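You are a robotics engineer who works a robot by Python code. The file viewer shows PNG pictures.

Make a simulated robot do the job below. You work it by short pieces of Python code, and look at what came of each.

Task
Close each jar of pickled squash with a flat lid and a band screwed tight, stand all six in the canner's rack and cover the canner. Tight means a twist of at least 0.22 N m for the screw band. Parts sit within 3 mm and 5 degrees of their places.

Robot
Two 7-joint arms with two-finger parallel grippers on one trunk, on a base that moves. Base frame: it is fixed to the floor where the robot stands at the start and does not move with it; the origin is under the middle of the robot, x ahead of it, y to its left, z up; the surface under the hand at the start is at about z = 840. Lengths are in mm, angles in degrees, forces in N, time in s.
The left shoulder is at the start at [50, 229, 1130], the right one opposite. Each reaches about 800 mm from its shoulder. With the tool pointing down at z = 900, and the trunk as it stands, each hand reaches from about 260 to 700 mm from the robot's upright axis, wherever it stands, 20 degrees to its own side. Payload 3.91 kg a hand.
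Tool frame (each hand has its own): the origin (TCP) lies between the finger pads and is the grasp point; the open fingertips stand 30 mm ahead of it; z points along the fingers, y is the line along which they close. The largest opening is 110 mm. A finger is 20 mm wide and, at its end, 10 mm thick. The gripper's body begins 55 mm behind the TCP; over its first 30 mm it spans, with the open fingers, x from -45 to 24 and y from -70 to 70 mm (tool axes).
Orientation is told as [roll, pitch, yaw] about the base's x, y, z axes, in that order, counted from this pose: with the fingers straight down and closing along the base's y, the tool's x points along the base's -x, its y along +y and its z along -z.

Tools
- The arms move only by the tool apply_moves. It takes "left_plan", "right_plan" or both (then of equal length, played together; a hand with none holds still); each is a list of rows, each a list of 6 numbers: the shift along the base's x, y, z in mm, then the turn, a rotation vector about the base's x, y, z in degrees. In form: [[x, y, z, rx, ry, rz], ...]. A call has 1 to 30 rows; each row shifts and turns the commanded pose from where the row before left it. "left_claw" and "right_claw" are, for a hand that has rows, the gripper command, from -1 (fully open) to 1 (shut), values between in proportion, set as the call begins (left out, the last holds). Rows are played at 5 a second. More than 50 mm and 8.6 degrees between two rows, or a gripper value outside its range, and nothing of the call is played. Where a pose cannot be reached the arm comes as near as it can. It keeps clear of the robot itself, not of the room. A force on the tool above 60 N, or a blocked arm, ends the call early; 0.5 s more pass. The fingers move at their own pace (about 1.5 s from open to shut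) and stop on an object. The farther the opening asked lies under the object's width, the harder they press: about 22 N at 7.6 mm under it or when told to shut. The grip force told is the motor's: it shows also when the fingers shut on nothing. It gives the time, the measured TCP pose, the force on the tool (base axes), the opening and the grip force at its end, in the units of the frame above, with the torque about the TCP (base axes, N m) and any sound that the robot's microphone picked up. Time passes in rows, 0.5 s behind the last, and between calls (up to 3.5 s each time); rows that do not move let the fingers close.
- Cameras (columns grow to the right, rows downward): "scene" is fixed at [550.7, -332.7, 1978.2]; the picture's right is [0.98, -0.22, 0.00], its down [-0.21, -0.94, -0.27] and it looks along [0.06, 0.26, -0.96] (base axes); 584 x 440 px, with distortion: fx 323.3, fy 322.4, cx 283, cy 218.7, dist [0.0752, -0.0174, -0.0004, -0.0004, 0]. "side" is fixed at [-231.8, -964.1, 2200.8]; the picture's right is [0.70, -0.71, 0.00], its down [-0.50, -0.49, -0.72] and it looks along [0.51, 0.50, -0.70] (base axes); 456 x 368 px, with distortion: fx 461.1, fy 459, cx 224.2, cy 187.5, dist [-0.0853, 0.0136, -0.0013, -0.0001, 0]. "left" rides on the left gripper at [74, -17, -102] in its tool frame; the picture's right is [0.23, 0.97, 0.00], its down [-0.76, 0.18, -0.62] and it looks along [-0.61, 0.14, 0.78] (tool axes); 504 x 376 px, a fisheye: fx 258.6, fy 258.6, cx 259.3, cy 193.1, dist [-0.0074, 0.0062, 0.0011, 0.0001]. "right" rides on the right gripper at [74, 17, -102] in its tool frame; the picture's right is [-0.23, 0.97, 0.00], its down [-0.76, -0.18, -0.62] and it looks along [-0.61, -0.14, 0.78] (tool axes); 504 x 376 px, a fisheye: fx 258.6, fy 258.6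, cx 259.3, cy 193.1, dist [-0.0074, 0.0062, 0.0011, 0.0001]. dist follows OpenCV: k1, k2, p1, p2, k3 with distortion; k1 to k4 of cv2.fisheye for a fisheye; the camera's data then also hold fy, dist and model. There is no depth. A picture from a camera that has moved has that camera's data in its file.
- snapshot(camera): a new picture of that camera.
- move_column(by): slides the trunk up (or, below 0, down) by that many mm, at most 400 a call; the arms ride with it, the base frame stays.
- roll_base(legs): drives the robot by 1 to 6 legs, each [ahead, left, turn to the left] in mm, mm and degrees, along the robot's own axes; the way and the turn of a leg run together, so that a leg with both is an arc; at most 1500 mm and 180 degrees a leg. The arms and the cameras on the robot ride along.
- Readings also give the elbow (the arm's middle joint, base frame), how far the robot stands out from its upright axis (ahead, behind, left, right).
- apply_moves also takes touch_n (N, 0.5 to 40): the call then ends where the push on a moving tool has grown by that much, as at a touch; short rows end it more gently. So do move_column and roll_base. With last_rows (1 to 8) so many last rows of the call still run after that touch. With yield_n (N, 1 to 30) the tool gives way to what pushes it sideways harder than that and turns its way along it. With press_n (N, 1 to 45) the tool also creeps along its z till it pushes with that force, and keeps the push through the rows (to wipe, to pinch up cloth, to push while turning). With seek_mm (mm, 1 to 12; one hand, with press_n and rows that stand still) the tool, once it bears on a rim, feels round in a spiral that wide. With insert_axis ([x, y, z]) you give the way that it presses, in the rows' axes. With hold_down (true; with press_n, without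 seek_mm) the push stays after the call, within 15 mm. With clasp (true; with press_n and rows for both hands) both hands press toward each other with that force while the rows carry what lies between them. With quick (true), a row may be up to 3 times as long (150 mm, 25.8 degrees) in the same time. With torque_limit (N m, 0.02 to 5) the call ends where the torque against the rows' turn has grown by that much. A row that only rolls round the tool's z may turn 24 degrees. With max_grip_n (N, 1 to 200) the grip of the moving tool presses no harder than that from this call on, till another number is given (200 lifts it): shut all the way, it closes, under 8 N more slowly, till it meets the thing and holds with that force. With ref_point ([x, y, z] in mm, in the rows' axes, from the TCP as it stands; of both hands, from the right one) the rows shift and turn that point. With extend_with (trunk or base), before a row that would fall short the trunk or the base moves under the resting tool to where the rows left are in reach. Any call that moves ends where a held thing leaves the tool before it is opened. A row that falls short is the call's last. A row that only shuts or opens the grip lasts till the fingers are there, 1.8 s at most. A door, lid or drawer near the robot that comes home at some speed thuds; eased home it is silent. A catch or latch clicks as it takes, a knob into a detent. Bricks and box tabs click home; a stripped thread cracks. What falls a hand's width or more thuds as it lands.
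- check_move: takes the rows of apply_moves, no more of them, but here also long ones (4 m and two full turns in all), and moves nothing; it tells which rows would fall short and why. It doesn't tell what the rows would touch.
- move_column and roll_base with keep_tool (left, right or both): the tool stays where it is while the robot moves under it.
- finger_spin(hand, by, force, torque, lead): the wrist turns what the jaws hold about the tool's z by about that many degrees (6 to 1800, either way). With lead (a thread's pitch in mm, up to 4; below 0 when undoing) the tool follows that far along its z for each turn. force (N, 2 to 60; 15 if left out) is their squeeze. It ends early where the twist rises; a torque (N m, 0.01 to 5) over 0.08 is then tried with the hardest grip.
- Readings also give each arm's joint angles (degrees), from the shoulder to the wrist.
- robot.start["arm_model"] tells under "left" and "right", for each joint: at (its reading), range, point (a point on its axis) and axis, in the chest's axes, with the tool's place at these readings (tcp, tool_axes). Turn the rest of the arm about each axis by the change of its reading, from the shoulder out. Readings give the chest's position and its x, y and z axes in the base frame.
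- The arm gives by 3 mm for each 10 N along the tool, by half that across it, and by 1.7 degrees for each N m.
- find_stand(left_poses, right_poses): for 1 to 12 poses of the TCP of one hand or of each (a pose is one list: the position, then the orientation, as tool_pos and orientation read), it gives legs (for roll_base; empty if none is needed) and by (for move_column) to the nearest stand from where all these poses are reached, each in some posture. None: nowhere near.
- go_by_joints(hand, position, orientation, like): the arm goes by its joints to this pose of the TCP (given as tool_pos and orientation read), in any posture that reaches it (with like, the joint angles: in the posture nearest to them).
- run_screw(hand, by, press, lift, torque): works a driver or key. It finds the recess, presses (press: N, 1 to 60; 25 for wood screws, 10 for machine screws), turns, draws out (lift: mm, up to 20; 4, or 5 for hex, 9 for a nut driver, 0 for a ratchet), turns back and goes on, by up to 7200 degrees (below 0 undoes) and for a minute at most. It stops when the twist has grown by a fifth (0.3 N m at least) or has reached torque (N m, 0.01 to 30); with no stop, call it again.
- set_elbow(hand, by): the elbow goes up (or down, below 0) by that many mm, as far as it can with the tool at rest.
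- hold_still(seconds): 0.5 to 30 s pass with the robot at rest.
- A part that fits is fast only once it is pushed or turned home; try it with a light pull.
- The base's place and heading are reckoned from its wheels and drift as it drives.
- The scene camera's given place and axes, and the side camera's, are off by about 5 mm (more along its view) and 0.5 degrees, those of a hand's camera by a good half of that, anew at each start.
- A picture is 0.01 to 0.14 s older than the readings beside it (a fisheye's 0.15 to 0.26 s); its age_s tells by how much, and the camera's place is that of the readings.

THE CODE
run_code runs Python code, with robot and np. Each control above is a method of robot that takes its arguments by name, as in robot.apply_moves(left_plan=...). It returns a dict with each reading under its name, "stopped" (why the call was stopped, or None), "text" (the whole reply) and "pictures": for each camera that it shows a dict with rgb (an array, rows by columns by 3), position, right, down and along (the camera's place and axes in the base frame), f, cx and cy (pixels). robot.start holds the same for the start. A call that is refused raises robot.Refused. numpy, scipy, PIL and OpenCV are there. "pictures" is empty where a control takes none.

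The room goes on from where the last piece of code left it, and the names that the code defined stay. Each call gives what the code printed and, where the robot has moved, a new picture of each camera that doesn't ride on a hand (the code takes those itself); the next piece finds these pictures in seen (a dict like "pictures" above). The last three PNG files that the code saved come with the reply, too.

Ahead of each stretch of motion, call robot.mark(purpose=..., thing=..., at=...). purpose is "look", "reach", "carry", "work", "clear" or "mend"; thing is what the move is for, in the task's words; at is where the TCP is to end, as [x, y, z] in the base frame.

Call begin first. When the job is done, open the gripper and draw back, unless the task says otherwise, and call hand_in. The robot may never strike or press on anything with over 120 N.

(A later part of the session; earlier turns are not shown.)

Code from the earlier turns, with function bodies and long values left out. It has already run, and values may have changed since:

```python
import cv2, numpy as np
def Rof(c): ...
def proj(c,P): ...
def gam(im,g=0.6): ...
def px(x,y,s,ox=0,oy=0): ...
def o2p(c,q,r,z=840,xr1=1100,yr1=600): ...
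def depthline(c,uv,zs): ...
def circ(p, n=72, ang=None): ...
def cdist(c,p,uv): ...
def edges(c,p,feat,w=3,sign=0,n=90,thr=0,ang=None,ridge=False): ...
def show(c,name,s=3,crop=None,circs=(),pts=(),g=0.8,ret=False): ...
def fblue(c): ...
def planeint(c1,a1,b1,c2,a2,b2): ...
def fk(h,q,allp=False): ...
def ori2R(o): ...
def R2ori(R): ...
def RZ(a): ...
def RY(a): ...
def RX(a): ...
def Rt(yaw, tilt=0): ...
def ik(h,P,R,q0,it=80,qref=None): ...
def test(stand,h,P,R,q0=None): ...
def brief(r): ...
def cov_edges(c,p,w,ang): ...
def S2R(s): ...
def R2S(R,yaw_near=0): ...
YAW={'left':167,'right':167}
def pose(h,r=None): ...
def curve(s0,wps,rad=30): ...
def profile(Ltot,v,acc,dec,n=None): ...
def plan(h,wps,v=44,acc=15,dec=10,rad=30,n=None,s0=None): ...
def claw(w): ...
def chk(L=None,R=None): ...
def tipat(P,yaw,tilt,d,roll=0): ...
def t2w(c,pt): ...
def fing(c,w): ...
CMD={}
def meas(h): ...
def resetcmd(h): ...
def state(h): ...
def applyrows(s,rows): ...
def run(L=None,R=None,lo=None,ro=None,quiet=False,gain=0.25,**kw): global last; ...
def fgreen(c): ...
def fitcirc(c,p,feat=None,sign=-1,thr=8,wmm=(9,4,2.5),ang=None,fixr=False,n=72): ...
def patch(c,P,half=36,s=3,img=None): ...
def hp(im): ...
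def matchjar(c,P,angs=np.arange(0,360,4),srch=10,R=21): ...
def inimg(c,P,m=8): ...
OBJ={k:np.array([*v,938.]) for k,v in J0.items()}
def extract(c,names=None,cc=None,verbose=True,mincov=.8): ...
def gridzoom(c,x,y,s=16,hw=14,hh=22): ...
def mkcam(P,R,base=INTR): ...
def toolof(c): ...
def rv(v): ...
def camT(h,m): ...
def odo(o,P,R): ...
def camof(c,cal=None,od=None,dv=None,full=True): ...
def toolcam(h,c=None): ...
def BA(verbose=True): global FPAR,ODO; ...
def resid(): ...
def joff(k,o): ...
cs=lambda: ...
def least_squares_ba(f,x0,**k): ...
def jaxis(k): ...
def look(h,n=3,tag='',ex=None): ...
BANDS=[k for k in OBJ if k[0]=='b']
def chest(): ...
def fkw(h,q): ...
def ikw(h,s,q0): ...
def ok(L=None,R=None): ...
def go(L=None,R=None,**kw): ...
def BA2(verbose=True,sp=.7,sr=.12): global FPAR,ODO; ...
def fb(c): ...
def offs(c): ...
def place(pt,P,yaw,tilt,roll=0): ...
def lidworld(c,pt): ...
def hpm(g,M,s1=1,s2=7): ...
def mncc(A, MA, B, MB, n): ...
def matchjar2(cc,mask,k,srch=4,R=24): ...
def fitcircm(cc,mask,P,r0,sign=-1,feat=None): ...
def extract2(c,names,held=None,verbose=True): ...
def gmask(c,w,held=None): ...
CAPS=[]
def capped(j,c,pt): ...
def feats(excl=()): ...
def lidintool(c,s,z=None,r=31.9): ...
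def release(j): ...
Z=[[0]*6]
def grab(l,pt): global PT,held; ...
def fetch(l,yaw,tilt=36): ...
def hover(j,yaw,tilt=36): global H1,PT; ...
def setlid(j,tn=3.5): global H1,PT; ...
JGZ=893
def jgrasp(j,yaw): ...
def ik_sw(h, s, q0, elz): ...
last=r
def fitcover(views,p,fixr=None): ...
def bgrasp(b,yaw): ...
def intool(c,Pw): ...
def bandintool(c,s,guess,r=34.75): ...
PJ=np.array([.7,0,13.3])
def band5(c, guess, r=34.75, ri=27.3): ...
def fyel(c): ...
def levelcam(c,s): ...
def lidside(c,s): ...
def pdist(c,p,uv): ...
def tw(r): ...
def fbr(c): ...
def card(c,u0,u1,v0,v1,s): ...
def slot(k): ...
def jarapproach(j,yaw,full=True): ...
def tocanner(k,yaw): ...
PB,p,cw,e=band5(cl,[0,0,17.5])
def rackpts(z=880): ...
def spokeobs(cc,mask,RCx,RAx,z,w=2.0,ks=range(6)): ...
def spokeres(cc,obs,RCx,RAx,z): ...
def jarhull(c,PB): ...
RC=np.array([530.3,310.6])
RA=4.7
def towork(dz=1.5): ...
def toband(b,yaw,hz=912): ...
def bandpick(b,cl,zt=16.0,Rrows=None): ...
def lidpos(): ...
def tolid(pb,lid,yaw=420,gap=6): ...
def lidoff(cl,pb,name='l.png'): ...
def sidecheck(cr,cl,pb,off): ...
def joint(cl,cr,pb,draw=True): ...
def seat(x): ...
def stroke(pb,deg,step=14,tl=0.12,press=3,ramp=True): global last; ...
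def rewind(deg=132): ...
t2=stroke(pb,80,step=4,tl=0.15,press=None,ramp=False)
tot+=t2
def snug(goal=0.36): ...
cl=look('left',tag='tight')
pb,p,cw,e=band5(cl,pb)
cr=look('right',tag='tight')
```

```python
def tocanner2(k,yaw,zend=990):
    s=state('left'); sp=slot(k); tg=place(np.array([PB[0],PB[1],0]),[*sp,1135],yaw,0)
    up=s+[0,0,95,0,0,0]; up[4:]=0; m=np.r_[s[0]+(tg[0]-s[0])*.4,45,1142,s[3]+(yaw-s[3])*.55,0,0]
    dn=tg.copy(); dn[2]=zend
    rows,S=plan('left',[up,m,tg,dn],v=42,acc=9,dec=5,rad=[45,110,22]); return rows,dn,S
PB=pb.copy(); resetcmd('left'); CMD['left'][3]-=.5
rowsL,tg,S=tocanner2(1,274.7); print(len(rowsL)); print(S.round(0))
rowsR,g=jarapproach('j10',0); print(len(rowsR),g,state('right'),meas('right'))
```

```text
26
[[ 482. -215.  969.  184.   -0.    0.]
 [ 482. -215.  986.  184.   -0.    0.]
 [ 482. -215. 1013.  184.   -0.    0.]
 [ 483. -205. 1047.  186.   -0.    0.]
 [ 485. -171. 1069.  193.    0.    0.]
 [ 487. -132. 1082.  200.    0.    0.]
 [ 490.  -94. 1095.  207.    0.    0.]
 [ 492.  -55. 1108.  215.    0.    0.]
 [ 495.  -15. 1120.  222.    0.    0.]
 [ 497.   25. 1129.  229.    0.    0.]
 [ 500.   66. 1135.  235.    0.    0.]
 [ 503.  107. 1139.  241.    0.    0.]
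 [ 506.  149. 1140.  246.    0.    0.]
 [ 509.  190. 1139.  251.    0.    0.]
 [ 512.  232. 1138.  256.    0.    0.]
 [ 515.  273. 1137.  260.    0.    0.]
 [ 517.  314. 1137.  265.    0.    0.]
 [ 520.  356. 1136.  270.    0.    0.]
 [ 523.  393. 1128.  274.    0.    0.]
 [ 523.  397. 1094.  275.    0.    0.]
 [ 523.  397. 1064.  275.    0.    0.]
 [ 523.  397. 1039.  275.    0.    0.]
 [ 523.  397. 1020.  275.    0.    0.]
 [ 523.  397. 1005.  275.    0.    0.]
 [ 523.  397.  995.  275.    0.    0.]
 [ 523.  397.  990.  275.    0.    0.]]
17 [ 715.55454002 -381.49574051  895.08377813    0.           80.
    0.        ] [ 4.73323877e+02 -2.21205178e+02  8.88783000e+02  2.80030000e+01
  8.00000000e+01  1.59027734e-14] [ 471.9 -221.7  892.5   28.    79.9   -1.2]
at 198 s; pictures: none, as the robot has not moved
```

```python
resetcmd('right'); CMD['right'][3:]=[27.5,80,0]
rowsR,g=jarapproach('j10',0)
robot.mark(purpose='carry',thing='closed jar into the canner rack (left); reach next jar (right)',at=tg[:3].tolist())
r=go(L=Z*2+rowsL+Z,R=Z*7+rowsR,ro=86)
def slotcheck(k,name='l.png'):
    cl=look('left',tag=f'slot{k}low'); ccl=camof(cl); P,R=ccl['tool']
    mask=gmask(cl,cl['open']); cv2.fillConvexPoly(mask,cv2.convexHull(np.round(jarhull(cl,PB)).astype(np.int32)),0)
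    ob=spokeobs(ccl,mask,RC,RA,882.7); res=spokeres(ccl,ob,RC,RA,882.7)
    A=np.array([[-np.sin(np.radians(RA+60*kk)),np.cos(np.radians(RA+60*kk))] for kk,_ in ob]).reshape(-1,2)
    d=np.linalg.lstsq(np.vstack([A,.4*np.eye(2)]),np.r_[res,0,0],rcond=None)[0]
    pb,p,cw,e=band5(cl,PB); J=P+R@np.array([pb[0],pb[1],pb[2]+70])
    corr=slot(k)+d-J[:2]; print('spokes',[kk for kk,_ in ob],res.round(1),'rack shift',d.round(1),'jar',J.round(1),'corr',corr.round(1))
    show(ccl,name,2,circs=[[*RC,990.7,138.5],[*slot(k),851,36]]+[[*slot(i),955,34.75] for i in DONE],pts=[uv[0] for _,uv in ob]); return corr,pb,P
DONE=[0]
corr,pb,P=slotcheck(1)
cr=look('right',tag='atj10'); p,cw,e=lidside(cr,meas('right')); show(cw,'r.png',2,circs=[[*p[:2],p[2],31.75]],pts=e); print(intool(cr,[*jaxis('j10'),JGZ]))
```

```text
Traceback (most recent call last):
  File "code101", line 4, in <module>
    r=go(L=Z*2+rowsL+Z,R=Z*7+rowsR,ro=86)
  File "code34", line 9, in go
    ok(L,R); return run(L=L,R=R,**kw)
    ~~^^^^^
  File "code34", line 7, in ok
    if 'every row is in reach' not in t: raise RuntimeError(t)
                                         ^^^^^^^^^^^^^^^^^^^^^
RuntimeError: left hand would fall short: row 20, 21 (row 20: joint 1, 6 at its end (1 is at the shoulder); short by 22.0 mm and 2.0 degrees; another posture of the arm reaches the last pose; with extend_with the robot looks for a place from which the rows are in reach)
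at 198 s; pictures: scene, side
```

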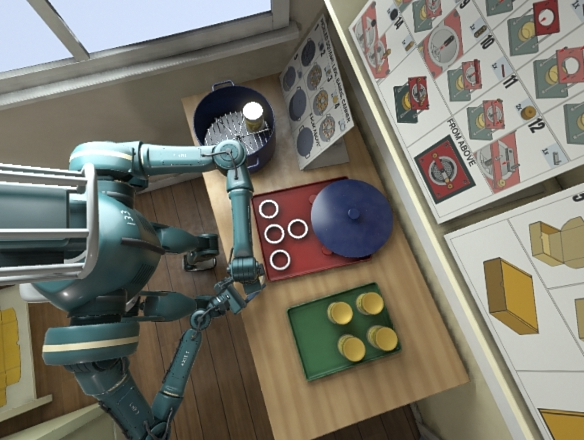

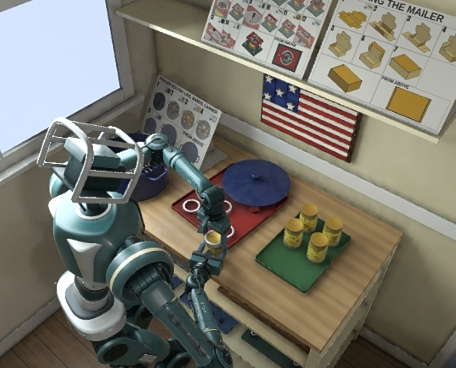

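```python
def tocanner2(k,yaw,zend=990,zh=1130,zl=1094):
    s=state('left'); sp=slot(k); pl=lambda P,y:place(np.array([PB[0],PB[1],0]),P,y,0)
    up=s+[0,0,95,0,0,0]; up[4:]=0; dn=pl([*sp,zend],yaw)
    if k in(1,2):
        ent=np.r_[RC+[(sp[0]-RC[0])*.45,-72],zh]
        m=np.r_[s[0]+(ent[0]-s[0])*.5,45,zh+6,s[3]+(yaw-s[3])*.55,0,0]
        wps=[up,m,pl(ent,s[3]+(yaw-s[3])*.82),pl([*sp,zl],yaw),dn]; rad=[45,110,30,20]
    else:
        m=np.r_[s[0]+(sp[0]-s[0])*.5,45,zh+6,s[3]+(yaw-s[3])*.62,0,0]
        wps=[up,m,pl([*sp,zh],yaw),dn]; rad=[45,110,18]
    rows,S=plan('left',wps,v=42,acc=9,dec=5,rad=rad); return rows,dn,S
for k,y in((1,274.7),(2,334.7),(2,154.7),(3,214.7),(4,274.7),(5,334.7),(5,154.7)):
    rows,tg,S=tocanner2(k,y); print(k,y,len(rows),robot.check_move(left_plan=rows[:30])['text'][:330])
```

```text
1 274.7 25 every row is in reach
2 334.7 30 every row is in reach
2 154.7 24 left hand would fall short: row 18, 19, 21 (row 18: joint 6, 7 at its end (1 is at the shoulder); short by 24.0 mm and 1.0 degrees; another posture of the arm reaches the last pose; with extend_with the robot looks for a place from which the rows are in reach)
3 214.7 23 left hand would fall short: row 16 (row 16: joint 6 at its end (1 is at the shoulder); short by 16.0 mm and 1.0 degrees; another posture of the arm reaches the last pose; with extend_with the robot looks for a place from which the rows are in reach)
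4 274.7 23 every row is in reach
5 334.7 31 every row is in reach
5 154.7 23 left hand would fall short: row 17 (row 17: joint 6, 7 at its end (1 is at the shoulder); short by 23.0 mm and 0.0 degrees; another posture of the arm reaches the last pose; with extend_with the robot looks for a place from which the rows are in reach)
at 198 s; pictures: scene, side
```

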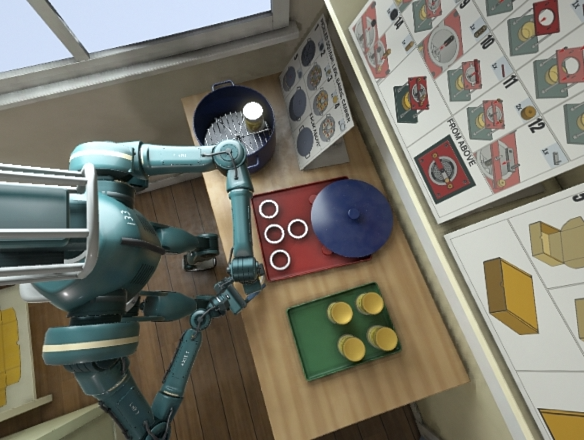

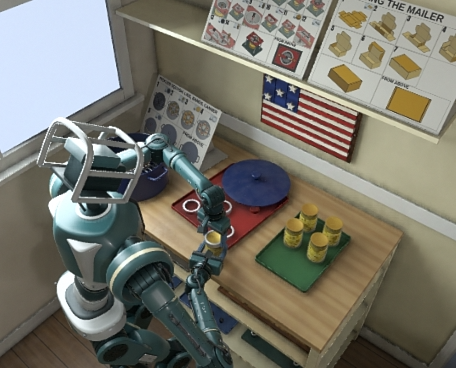

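```python
def clearance(S):
    t=np.linspace(0,len(S)-1,len(S)*6); Q=np.array([np.interp(t,np.arange(len(S)),S[:,j]) for j in range(3)]).T
    zb=Q[:,2]-121; rr=np.linalg.norm(Q[:,:2]-RC,axis=1)
    c=np.hypot(np.maximum(0,np.abs(rr-136.5)-38),np.maximum(0,zb-990.7)).min()
    cj=min([np.hypot(np.maximum(0,np.linalg.norm(Q[:,:2]-slot(i),axis=1)-72),np.maximum(0,zb-956)).min() for i in DONE])
    print('clear of rim',c.round(1),'of jars',round(cj,1)); return min(c,cj)
DONE=[0]
rowsL,tg,S=tocanner2(1,274.7); assert clearance(S)>9
robot.mark(purpose='carry',thing='closed jar into the canner rack (left); reach next jar (right)',at=tg[:3].tolist())
r=go(L=Z*2+rowsL+Z,R=Z*7+rowsR,ro=86)
def slotcheck(k,name='l.png'):
    cl=look('left',tag=f'slot{k}low'); ccl=camof(cl); P,R=ccl['tool']
    mask=gmask(cl,cl['open']); cv2.fillConvexPoly(mask,cv2.convexHull(np.round(jarhull(cl,PB)).astype(np.int32)),0)
    t=np.linspace(0,2*np.pi,40)
    for i in DONE:
        Pts=np.array([[*(slot(i)+38*np.array([np.cos(a),np.sin(a)])),z] for a in t for z in(851,957)])
        cv2.fillConvexPoly(mask,cv2.convexHull(np.round(proj(ccl,Pts)).astype(np.int32)),0)
    ob=spokeobs(ccl,mask,RC,RA,882.7); res=spokeres(ccl,ob,RC,RA,882.7)
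    A=np.array([[-np.sin(np.radians(RA+60*kk)),np.cos(np.radians(RA+60*kk))] for kk,_ in ob]).reshape(-1,2)
    d=np.linalg.lstsq(np.vstack([A,.4*np.eye(2)]),np.r_[res,0,0],rcond=None)[0]
    pb,p,cw,e=band5(cl,PB); J=P+R@np.array([pb[0],pb[1],pb[2]+70])
    corr=slot(k)+d-J[:2]; print('spokes',[kk for kk,_ in ob],res.round(1),'rack shift',d.round(1),'jar',J.round(1),'corr',corr.round(1))
    show(ccl,name,2,circs=[[*RC,990.7,138.5],[*slot(k),851,36]]+[[*slot(i),955,34.75] for i in DONE],pts=[uv[0] for _,uv in ob]); return corr,pb,P
corr,pb,P=slotcheck(1)
cr=look('right',tag='atj10'); p,cw,e=lidside(cr,meas('right')); show(cw,'r.png',2,circs=[[*p[:2],p[2],31.75]],pts=e); print(intool(cr,[*jaxis('j10'),JGZ]))
```

```text
clear of rim 12.2 of jars 13.0
t=204.8 left s=[522.3, 395.7, 989.6, 274.4, -0.1, -0.4] dev=[-1.0, -0.9, -0.4, -0.3, -0.1, -0.4] F=[0.0, -0.3, -4.8] T=[0.01, 0.0, 0.06] open=71.1 g=21.6 q=[91.9, 97.9, -89.3, 101.1, -89.7, 93.0, -72.8] el=[227.5, 443.3, 1165.8]
t=204.8 right s=[716.0, -380.0, 896.7, -0.1, 80.2, -0.3] dev=[0.4, 1.5, 1.6, -0.1, 0.2, -0.3] F=[0.4, -0.1, -0.9] T=[0.01, 0.0, 0.0] open=86.0 g=0.0 q=[39.2, 36.4, -58.1, 85.5, -29.3, -30.3, -94.8] el=[264.5, -513.3, 971.8]
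  >> None ["left joints allow a turn about the tool's z of: [100.0, -240.0]", "right joints allow a turn about the tool's z of: [210.0, -140.0]"]
band in tool [ 0.07 -0.06 14.78] tilt deg [-0.3 -0.6] ri 27.73 128 0.19
spokes [1, 1, 1, 2, 2, 3, 3, 3] [ 0.1  0.4  0.1 -0.4 -0.2 -0.5 -0.4  3.6] rack shift [-0.  -0.5] jar [522.6 396.6 904.6] corr [0.6 0.1]
lid in right hand [11.94 -0.95 48.76] 56 64
[-1.08858903  0.92696324 12.21276811]
at 205 s; pictures: scene, side, l.png, r.png
```

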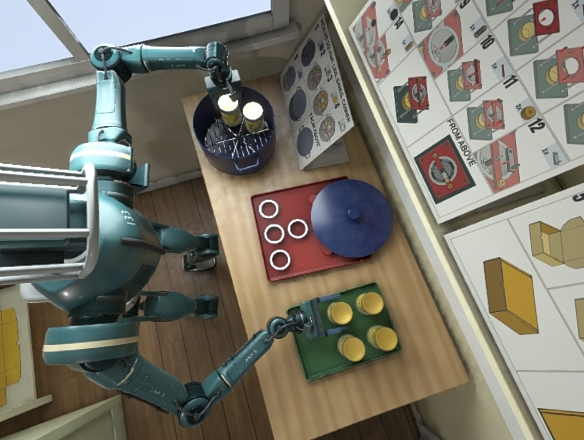

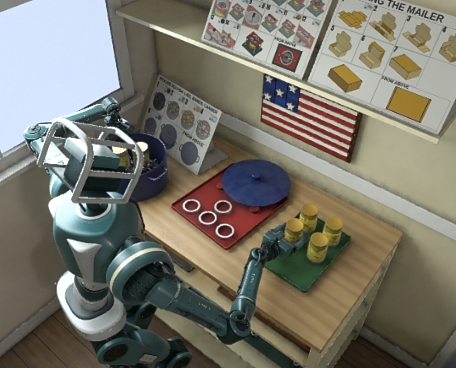

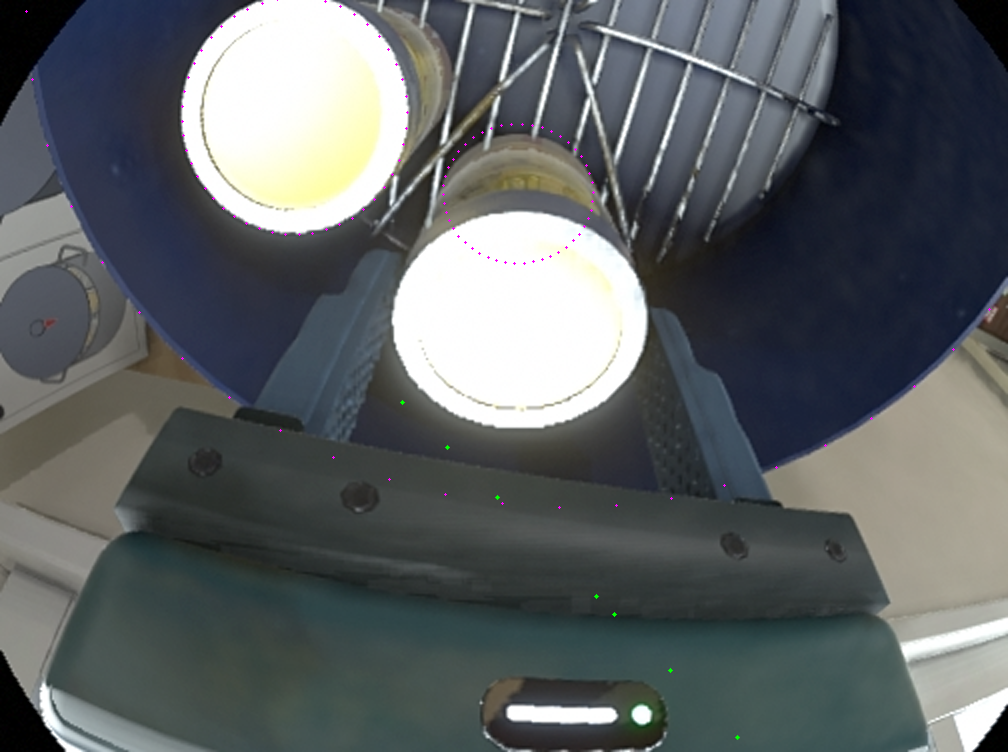

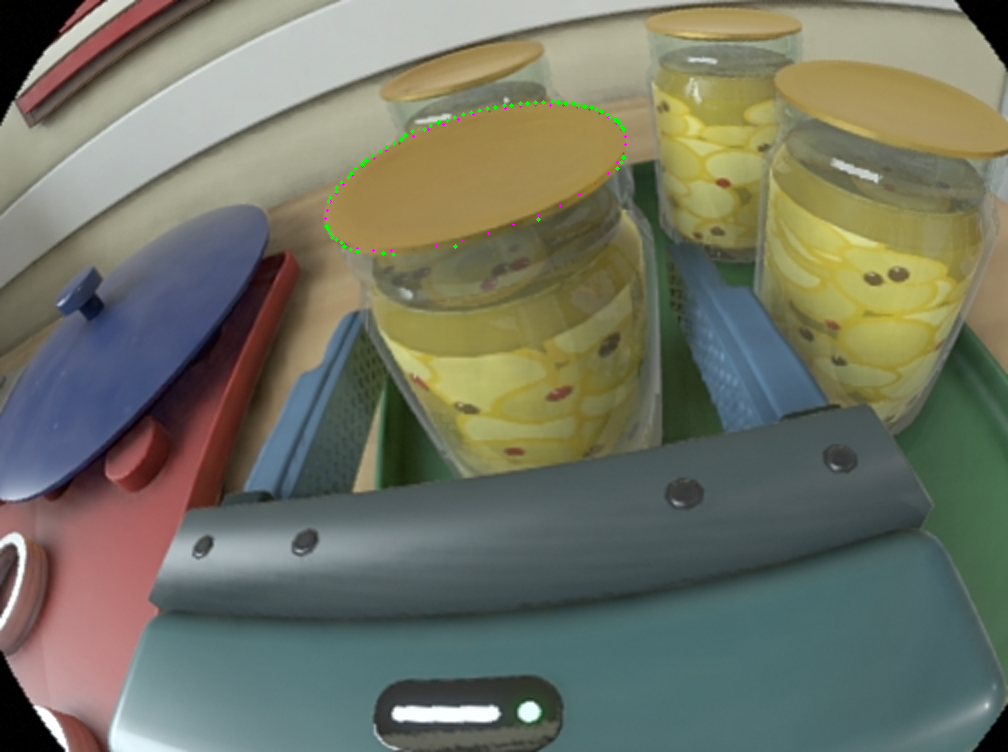

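```python
def setjar(corr,P,ry,zt):
    dz=zt-P[2]; w=np.array([.3,.33,.22,.1,.05])
    L=[[corr[0]*(i==0),corr[1]*(i==0),dz*w[i],0,0,0] for i in range(5)]
    robot.mark(purpose='carry',thing='closed jar into the canner rack (left); grip next jar (right)',at=[P[0]+corr[0],P[1]+corr[1],zt])
    if ry is None: return go(L=L)
    return go(L=L,R=[[0,ry,0,0,0,0]],ro=0,max_grip_n=200)
print(P)
r=setjar(corr,P,-1.2,972.0)
cr=look('right',tag='heldj10'); p,cw,e=lidside(cr,meas('right'))
```

```text
[522.92611994 396.5346565  989.43014354]
t=206.1 left s=[522.9, 395.7, 972.7, 274.4, -0.1, -0.4] dev=[-1.0, -1.0, 0.1, -0.3, -0.1, -0.4] F=[-0.9, -0.3, -3.7] T=[0.01, -0.01, 0.0] open=71.1 g=21.6 q=[90.1, 97.8, -90.9, 101.0, -90.1, 89.7, -72.8] el=[227.5, 443.3, 1165.8]
t=206.1 right s=[715.5, -381.3, 896.2, -0.1, 80.2, -0.6] dev=[-0.1, 1.4, 1.1, -0.1, 0.2, -0.6] F=[-0.3, -0.2, 0.6] T=[0.02, 0.0, 0.05] open=68.7 g=21.6 q=[39.1, 36.4, -58.0, 85.5, -29.3, -30.7, -94.9] el=[264.5, -513.3, 971.8]
  >> None ["left joints allow a turn about the tool's z of: [100.0, -240.0]", "right joints allow a turn about the tool's z of: [210.0, -140.0]"]
lid in right hand [11.88  0.17 48.94] 61 76
at 206 s; pictures: scene, side
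```

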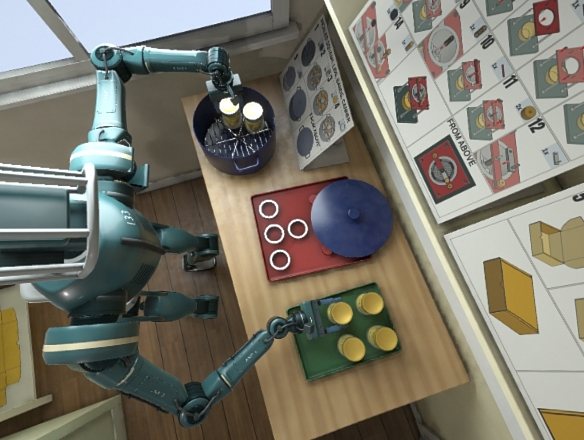

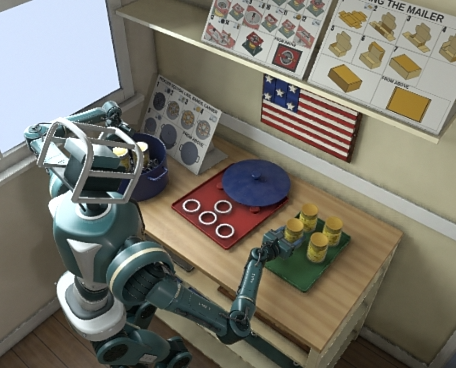

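```python
s=state('left'); r=go(L=[[0,0,-1,0,0,0]]*3,touch_n=2.5); CMD['left'][3:]=s[3:]; CMD['left'][:2]=s[:2]
assert r['stopped'] or r['left_contact_force'][2]>-2
DONE.append(1); CAPS.remove('c10')
def towork(drop=4.6):
    s=state('right'); wk=place(PJ,[485,-215,JGZ],28,80); wk[2]=s[2]-drop
    up=s+[0,0,26,0,0,0]; up[4:]=[80,0]; w2=wk.copy(); w2[2]=up[2]
    rows,S=plan('right',[up,w2,wk],v=24,acc=5,dec=4,rad=[18,20]); return rows,wk,S
rowsL,h,SL=toband('b00',315); rowsR,wk,SR=towork(); print(len(rowsL),len(rowsR))
robot.mark(purpose='reach',thing='screw band (left); next jar to the work spot (right)',at=h[:3].tolist())
r=go(L=Z*3+rowsL+Z,R=rowsR,lo=82)
cl=look('left',tag='over_b00'); extract2(cl,BANDS); ccl=camof(cl); print(intool(cl,OBJ['b00']))
show(ccl,'l.png',2,circs=[[*OBJ[b],34.75] for b in BANDS])
```

```text
t=207.5 left s=[524.0, 397.0, 972.1, 274.4, -0.1, -0.4] dev=[0.1, 0.3, 2.5, -0.3, -0.1, -0.4] F=[0.0, 0.0, -3.1] T=[0.01, 0.02, -0.01] open=71.1 g=21.7 q=[89.9, 97.5, -90.9, 100.7, -90.1, 89.4, -72.8] el=[228.7, 444.8, 1167.7]
  >> stopped in row 3 (left hand): the force on the tool changed by as much as was asked; the commanded pose now lies on the row's line, as far along as the tool got ["left joints allow a turn about the tool's z of: [100.0, -240.0]", "stopped in row 3 (left hand): the force on the tool changed by as much as was asked; the commanded pose now lies on the row's line, as far along as the tool got"]
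18 19
t=212.0 left s=[582.2, 20.0, 911.1, 314.9, 0.2, -0.4] dev=[-0.3, 1.7, -0.9, -0.1, 0.2, -0.4] F=[-0.4, 0.2, 0.3] T=[-0.01, 0.03, 0.0] open=82.1 g=0.0 q=[81.5, 44.1, -90.8, 104.0, -97.2, 84.8, 24.7] el=[463.7, 291.2, 1130.5]
t=212.0 right s=[472.5, -219.6, 891.7, 27.6, 80.2, -0.4] dev=[-0.8, 1.6, 1.2, -0.4, 0.2, -0.4] F=[1.0, 0.4, 0.4] T=[-0.04, 0.02, 0.01] open=68.7 g=21.6 q=[16.0, 51.2, -66.6, 127.8, -46.3, -32.7, -96.0] el=[148.3, -559.2, 967.1]
  >> None ["left joints allow a turn about the tool's z of: [190.0, -150.0]", "right joints allow a turn about the tool's z of: [290.0, -120.0]"]
over_b00 {'b00': ([1.15, 0.04], 72), 'b01': ([1.31, 1.14], 72), 'b02': ([1.35, 2.31], 32)}
[ 0.70081817  0.87283455 50.98058916]
at 212 s; pictures: scene, side, l.png
```

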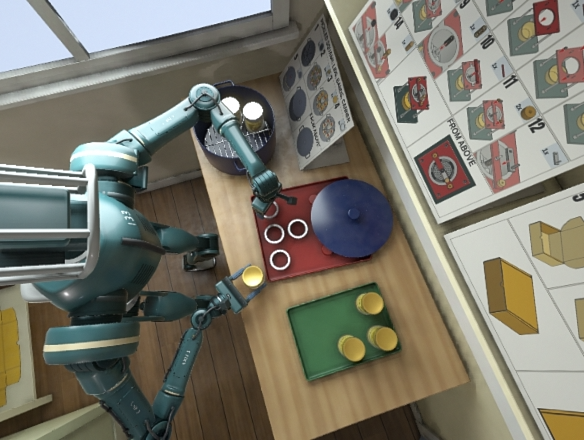

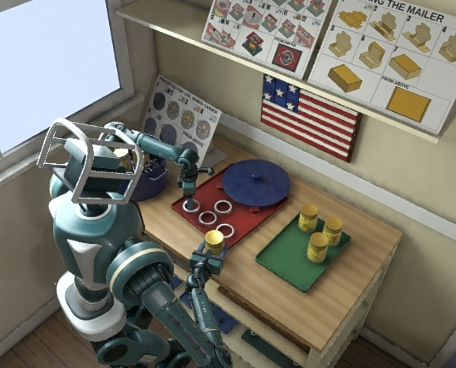

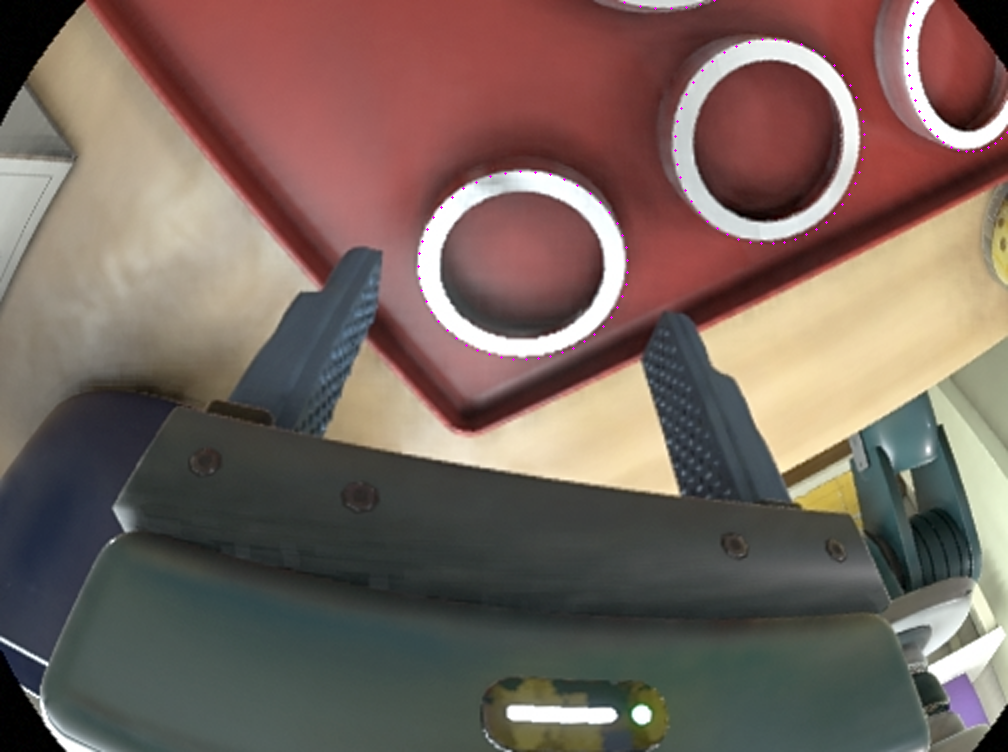

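```python
def bandpick(b,cl,zt=16.0):
    g=intool(cl,OBJ[b]); pb,p,cw,e=band5(cl,g); m=meas('left'); R=camof(cl)['tool'][1]
    zz=(pb[2]+g[2])/2; pb2=pb+(zz-pb[2])*np.array([-74,17,pb[2]+102])/(pb[2]+102)
    d=R@pb2+[0,0,zt]; s=state('left'); tg=s.copy(); tg[:3]+=d; tg[4:]=0
    rows,S=plan('left',[tg],v=14,acc=6,dec=4); print('model',g.round(1),'shift',d.round(1),len(rows)); return rows,tg
rows,tg=bandpick('b00',cl)
assert abs(tg[2]-876)<2.5
robot.mark(purpose='reach',thing='screw band',at=tg[:3].tolist())
r=go(L=rows)
r=go(L=Z,lo=0,max_grip_n=10)
cl=look('left',tag='grip_b00'); pb,p,cw,e=band5(cl,[0,0,16]); show(cw,'l.png',2,pts=e)
assert 68<r['left_opening']<72 and abs(pb[2]-16)<2.5
lid=lidpos(); print(lid)
rows,tg,S=tolid(pb,[482.5,-214.5],gap=5)
robot.mark(purpose='carry',thing='screw band onto the jar',at=tg[:3].tolist())
r=go(L=rows+Z); BANDS.remove('b00')
cl=look('left',tag='band_over_j10'); pb,p,cw,e=band5(cl,pb); off=lidoff(cl,pb)
cr=look('right',tag='band_over_side'); x=joint(cl,cr,pb)
```

```text
band in tool [ 0.57  0.43 53.52] tilt deg [ 0.5 -0.6] ri 27.61 179 0.2
model [ 0.7  0.9 51. ] shift [  0.5  -1.3 -36.2] 5
t=213.4 left s=[581.7, 16.5, 875.7, 314.9, 0.1, -0.4] dev=[-1.3, -0.5, -0.1, -0.1, 0.1, -0.4] F=[1.2, 0.3, -0.4] T=[0.04, -0.04, 0.0] open=82.1 g=0.1 q=[77.9, 42.8, -93.4, 101.9, -100.8, 80.4, 24.6] el=[460.3, 290.4, 1118.3]
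  >> None ["left joints allow a turn about the tool's z of: [190.0, -150.0]"]
t=214.5 left s=[581.8, 16.6, 875.4, 314.9, 0.2, -0.4] dev=[-1.2, -0.4, -0.4, -0.1, 0.2, -0.4] F=[0.2, -1.0, 0.2] T=[-0.01, -0.01, -0.01] open=69.3 g=8.6 q=[77.9, 42.8, -93.4, 101.9, -100.8, 80.3, 24.6] el=[460.3, 290.4, 1118.3]
  >> None ["left joints allow a turn about the tool's z of: [190.0, -150.0]"]
band in tool [-1.02e+00  1.00e-02  1.49e+01] tilt deg [ 0.5 -0.5] ri 27.81 153 0.2
lid in right hand [16.16  1.21 47.87] 40 56
[ 486.27859905 -211.06422833  939.56987585]
t=219.2 left s=[480.7, -214.6, 976.9, 420.1, -0.1, -0.2] dev=[-2.3, -1.0, -0.7, 0.1, -0.1, -0.2] F=[0.2, -0.3, -1.2] T=[-0.03, -0.02, -0.01] open=69.4 g=8.6 q=[87.7, 4.4, -87.8, 93.3, -92.4, 92.1, 158.5] el=[505.4, 87.0, 1153.8]
  >> None ["left joints allow a turn about the tool's z of: [330.0, -10.0]"]
band in tool [-1.15  0.02 15.16] tilt deg [ 0.5 -0.4] ri 27.97 150 0.13
lid-band [3.73 1.58] 37 38 lid [ 483.9 -214.1] gap 4.0
lid-band [  3.66   1.36 -20.64] gap 4.3 shift [-1.6  0.2  0.4] 38 14 26 0.11
at 219 s; pictures: scene, side, l.png, r.png
```

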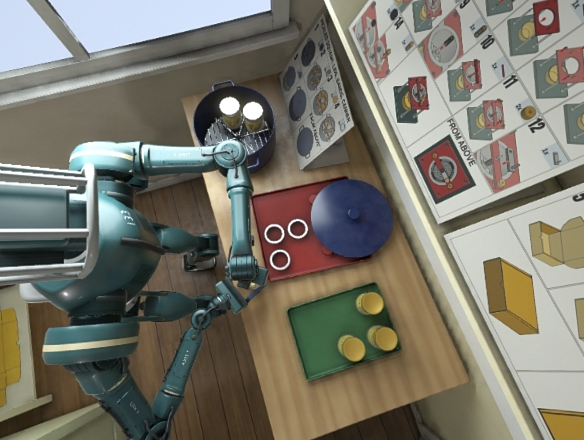

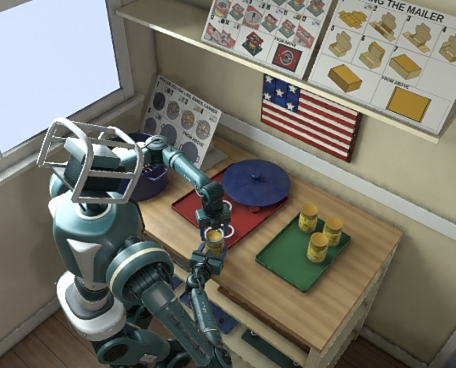

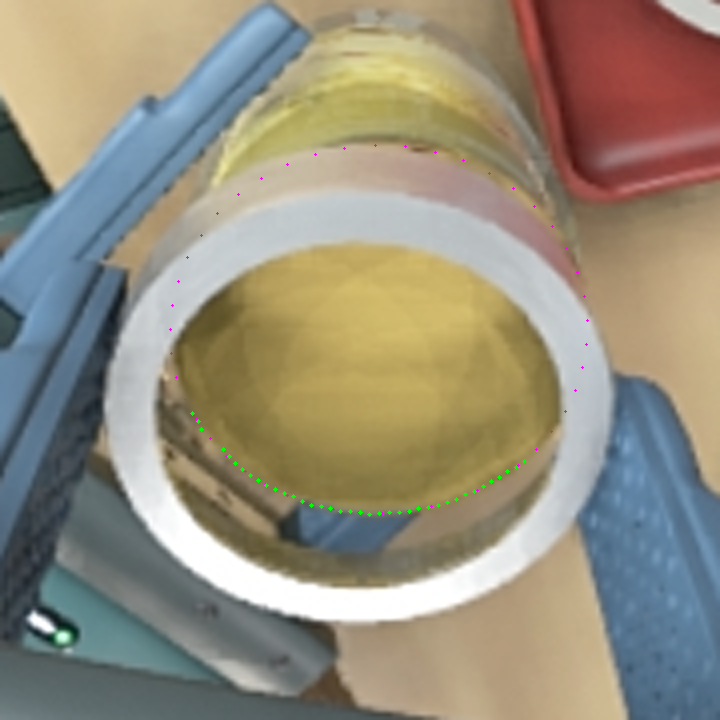

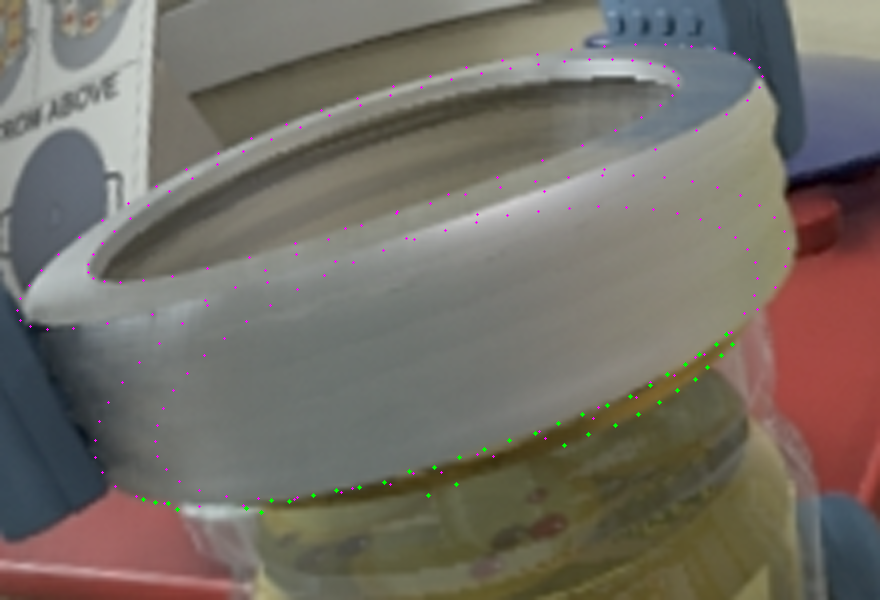

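```python
def seat(x):
    s=state('left'); dz=-x[2]-7.1; d0=float(np.clip(-x[2]-16.3-3.3,0,3.5))
    rows=[[x[0]*.95,x[1]*.95,-d0,0,0,0]]+[[0,0,-(dz-2-d0)/3,0,0,0]]*3+[[0,0,-2,0,0,0]]*3
    robot.mark(purpose='carry',thing='screw band onto the jar',at=(s[:3]+[x[0],x[1],-dz]).tolist())
    z0=meas('left')[2]; r=go(L=rows,touch_n=3)
    CMD['left'][:2]=s[:2]+x[:2]*.95; CMD['left'][3:]=s[3:]
    print('went down',round(z0-meas('left')[2],1),'expected',round(dz,1),'right F',r['right_contact_force'])
    return z0-meas('left')[2]-dz
e_=seat(x)
cl=look('left',tag='band_on'); pb,p,cw,e=band5(cl,pb); show(cw,'l.png',4,crop=(170,60,350,240))
cr=look('right',tag='band_on_side'); show(camof(cr),'r.png',3,crop=(110,0,390,200)); print('band top',meas('left')[2]-pb[2])
```

```text
t=220.9 left s=[487.0, -211.1, 963.2, 420.1, -0.2, -0.2] dev=[0.5, 1.2, 3.1, 0.1, -0.2, -0.2] F=[-0.3, -0.4, 0.2] T=[0.01, 0.05, 0.01] open=69.4 g=8.7 q=[86.5, 4.9, -88.8, 92.9, -93.6, 90.9, 157.6] el=[506.9, 89.7, 1149.0]
  >> stopped in row 6 (left hand): the force on the tool changed by as much as was asked; the commanded pose now lies on the row's line, as far along as the tool got ["left joints allow a turn about the tool's z of: [330.0, -10.0]", "stopped in row 6 (left hand): the force on the tool changed by as much as was asked; the commanded pose now lies on the row's line, as far along as the tool got"]
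went down 13.7 expected 13.5 right F [0.0, 0.2, -2.7]
band in tool [-2.03 -0.12 14.58] tilt deg [ 0.1 -0.2] ri 27.88 152 0.15
band top 948.6207121373524
at 221 s; pictures: scene, side, l.png, r.png
```

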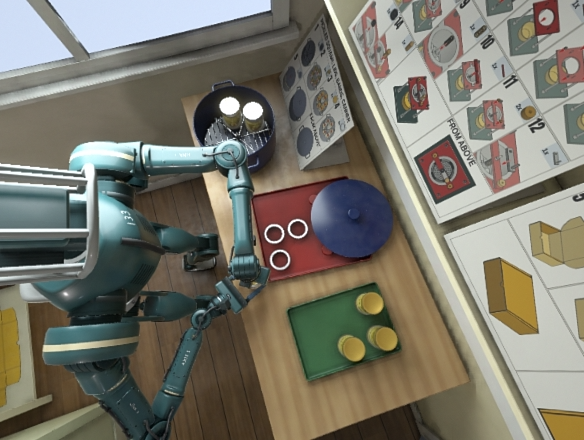

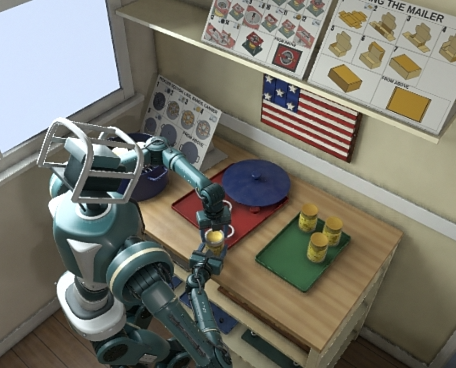

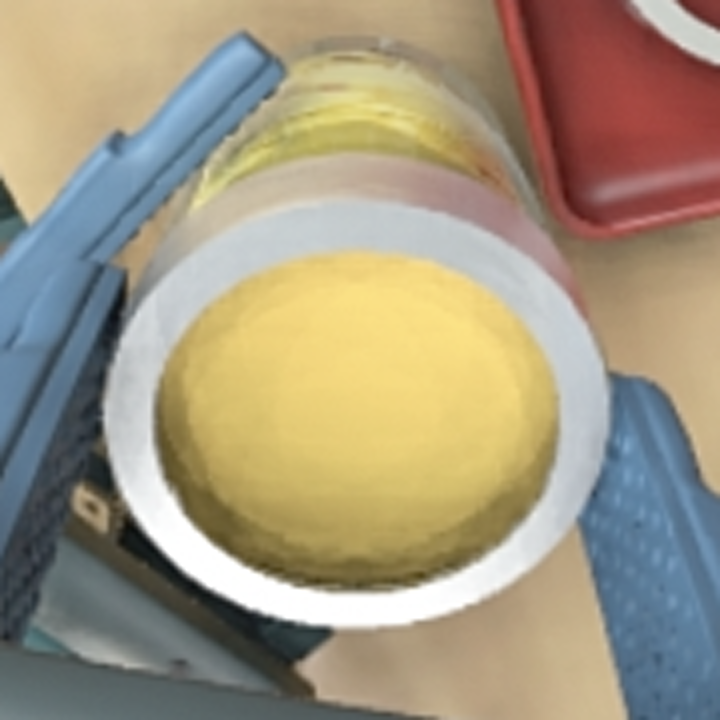

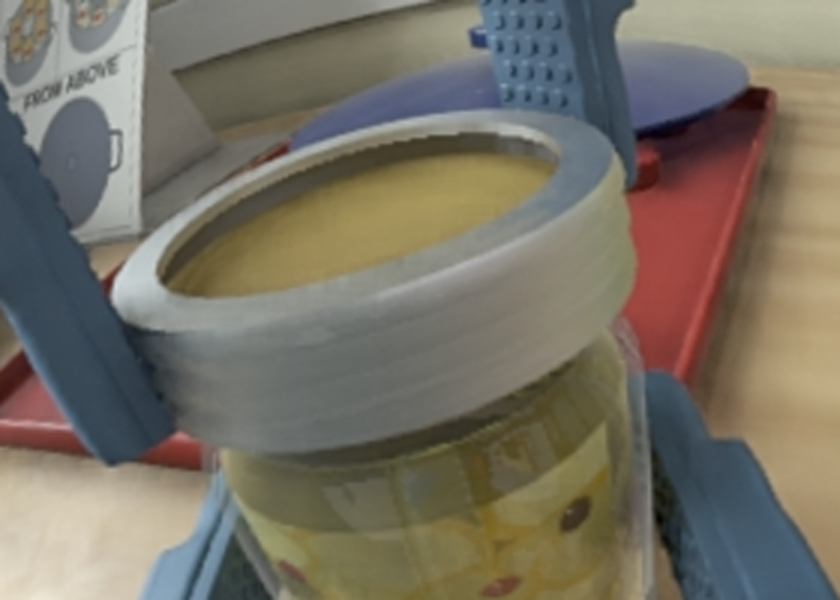

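```python
def snug():
    for i in range(3):
        T=(last['left_torque'][2]-last['right_torque'][2])/2
        if T>0.29: break
        d=float(np.clip(max(0,.24-T)/.155+min(2.1,(.35-T)/.05),1,5))
        r=run(L=[[0,0,0,0,0,-d*f] for f in(.45,.33,.22)]+Z*2,quiet=True,gain=0); print('step',round(d,2),'left T',r['left_torque'],'right T',r['right_torque'],'yaw',meas('left')[3].round(1),'F',r['left_contact_force'])
def screwall(pb,back):
    tot=stroke(pb,318)
    assert not last['stopped'] and meas('left')[2]-pb[2]<946
    c=look('left',tag='screwed1'); pb,p,cw,e=band5(c,pb)
    rewind(back)
    c=look('left',tag='regrip'); pb,p,cw,e=band5(c,pb)
    tot+=stroke(pb,80,step=4,tl=0.15,press=None,ramp=False); print('total',tot)
    assert last['stopped'] and 350<tot<380
    snug()
    c=look('left',tag='tight'); pb,p,cw,e=band5(c,pb); show(cw,'l.png',4,crop=(170,60,350,240)); print('band top',meas('left')[2]-pb[2])
    c=look('right',tag='tight'); show(camof(c),'r.png',3,crop=(110,0,390,300))
    return pb
pb=screwall(pb,176)
```

```text
t=226.3 turned 318.3 s=[483.5, -212.3, 958.4, 101.8, 0.1, -0.1] F=[-0.8, 0.4, 1.2] T=[-0.04, -0.01, 0.04] open=69.1 g=21.6 j7=-160.4 | right F=[-0.5, -1.4, -4.8] T=[0.05, 0.03, -0.06] | None
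band in tool [-1.89 -0.04 14.39] tilt deg [-0.3 -0.4] ri 27.99 137 0.13
  >> None ["left joints allow a turn about the tool's z of: [180.0, -160.0]"]
t=230.1 left s=[483.6, -212.1, 957.9, 278.2, -0.0, -0.4] dev=[0.1, 0.2, -0.5, 0.4, -0.1, -0.3] F=[1.2, -0.1, -0.6] T=[0.01, -0.07, 0.02] open=70.0 g=21.7 q=[87.5, 4.9, -90.7, 92.8, -92.2, 89.1, 15.6] el=[506.7, 90.8, 1155.1]
  >> None ["left joints allow a turn about the tool's z of: [180.0, -160.0]"]
band in tool [ 1.87 -0.1  13.17] tilt deg [-0.1 -0.4] ri 27.27 100 0.21
t=233.0 turned 45.5 s=[483.9, -212.3, 957.5, 232.7, -0.0, -0.3] F=[-1.0, -0.3, -0.1] T=[0.03, 0.0, -0.1] open=69.6 g=20.6 j7=-30.0 | right F=[0.5, 0.2, -2.7] T=[-0.01, 0.06, 0.12] | stopped in row 13 (left hand): the torque grew by the amount asked; the commanded pose is now the measured one
total 363.8
  >> None ["left joints allow a turn about the tool's z of: [130.0, -210.0]"]
step 4.36 left T [-0.14, 0.0, 0.71] right T [-0.1, 0.14, -0.65] yaw 229.9 F [-1.6, -2.9, 0.3]
band in tool [ 1.59 -0.7  13.3 ] tilt deg [0.5 1.3] ri 27.93 125 0.21
band top 944.6970392498589
at 234 s; pictures: scene, side, l.png, r.png
```

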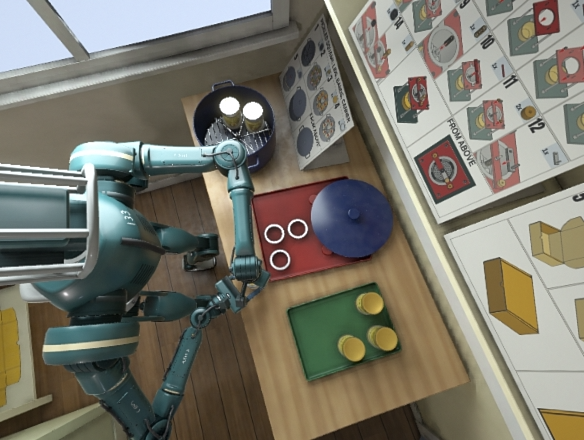

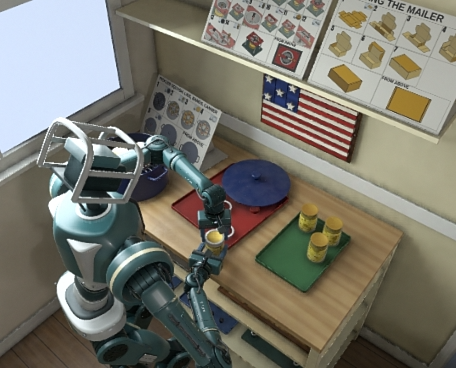

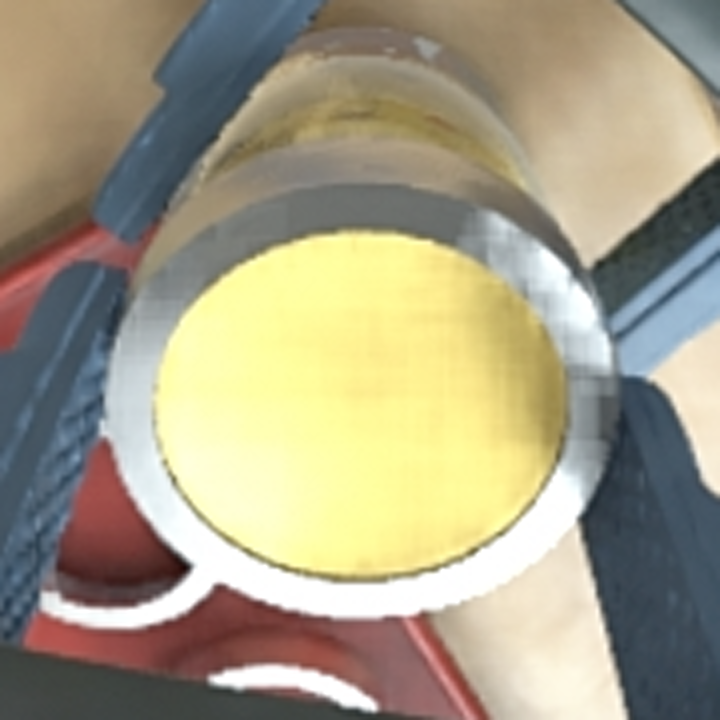

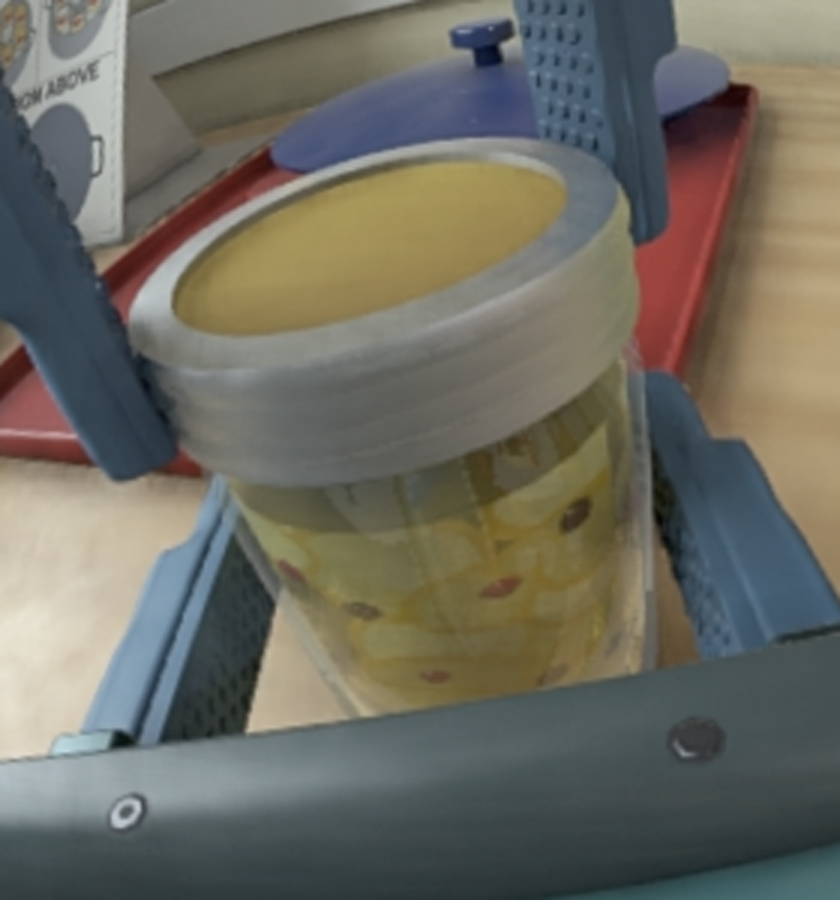

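```python
print([l for l in last['text'].split('\n') if 'sound' in l.lower() or 'crack' in l.lower()])
def snug():
    for i in range(4):
        T=(last['left_torque'][2]-last['right_torque'][2])/2
        if T>0.29: break
        d=float(np.clip((.40-T)/.18,1.1,3.2))
        r=run(L=[[0,0,0,0,0,-d*f] for f in(.55,.45)]+Z*2,quiet=True,gain=0); print('step',round(d,2),'left T',r['left_torque'],'right T',r['right_torque'],'yaw',meas('left')[3].round(1),'F',r['left_contact_force'])
PB=np.array([1.8,-.1,13.3]); resetcmd('left'); CMD['left'][3]-=1.1; CMD['left'][4:]=0
resetcmd('right'); CMD['right'][3]+=1.1; CMD['right'][4:]=[80,0]; print(state('left'),state('right'))
rowsL,tg,S=tocanner2(2,334.7,zend=987,zh=1128,zl=1092); print(len(rowsL)); assert clearance(S)>9
rowsR,g=jarapproach('j11',-5); print(len(rowsR),g)
ok(Z*2+rowsL+Z,Z*7+rowsR)
```

```text
[]
[ 484.9 -213.8  958.   228.8    0.     0. ] [ 472.8 -219.6  891.8   26.7   80.     0. ]
25
clear of rim 9.9 of jars 15.8
20 [ 722.78483787 -485.21571137  895.08377813   -5.           80.
    0.        ]
at 234 s; pictures: scene, side
```

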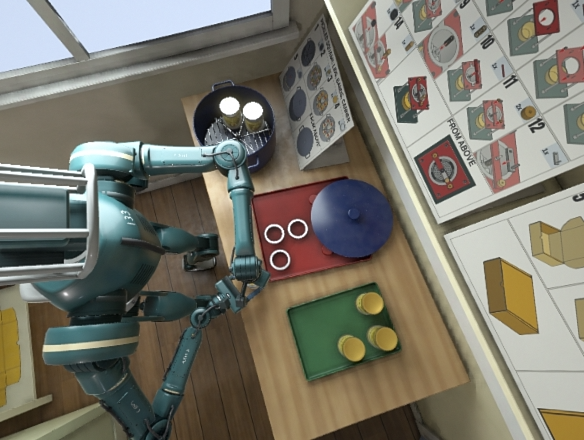

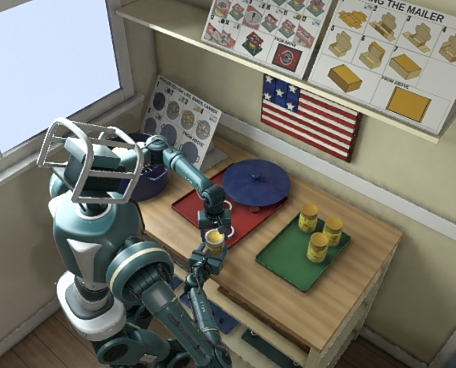

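```python
robot.mark(purpose='carry',thing='closed jar into the canner rack (left); reach next jar (right)',at=tg[:3].tolist())
r=go(L=Z*2+rowsL+Z,R=Z*7+rowsR,ro=86)
corr,pb,P=slotcheck(2)
cr=look('right',tag='atj11'); p,cw,e=lidside(cr,meas('right')); show(cw,'r.png',2,circs=[[*p[:2],p[2],31.75]],pts=e); print(intool(cr,[*jaxis('j11'),JGZ]))
```

```text
t=237.4 left s=[488.6, -80.0, 1095.7, 258.8, 0.2, -0.5] dev=[38.4, -428.4, 108.7, -75.9, 0.2, -0.5] F=[0.0, -1.0, 0.5] T=[0.01, 0.0, 0.0] open=0.2 g=14.6 q=[100.4, 28.3, -78.8, 110.7, -75.1, 101.4, -6.9] el=[492.8, 216.5, 1220.1]
t=237.4 right s=[480.2, -260.1, 893.9, 23.3, 80.4, -0.8] dev=[-242.6, 225.1, -1.2, 28.3, 0.4, -0.8] F=[-0.4, 0.1, -0.1] T=[0.0, 0.03, -0.01] open=85.8 g=0.0 q=[13.0, 55.7, -62.2, 128.1, -49.0, -33.0, -90.4] el=[132.0, -571.6, 984.9]
  >> stopped in row 12 (left hand): the held thing left the tool; the commanded pose is now the measured one ["left joints allow a turn about the tool's z of: [160.0, -220.0]", "right joints allow a turn about the tool's z of: [320.0, -100.0]", 'stopped in row 12 (left hand): the held thing left the tool; the commanded pose is now the measured one']
band in tool [ 55.08 -11.95 -87.68] tilt deg [  54.3 -162.4] ri 9.83 9 0.09
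spokes [] [] rack shift [0. 0.] jar [ 490.  -136.1 1113.3] corr [-38.2 483.8]
lid in right hand [13.44 -1.55 50.2 ] 8 14
[ 23.05239944 306.42249823 146.35044377]
at 237 s; pictures: scene, side, l.png, r.png
```

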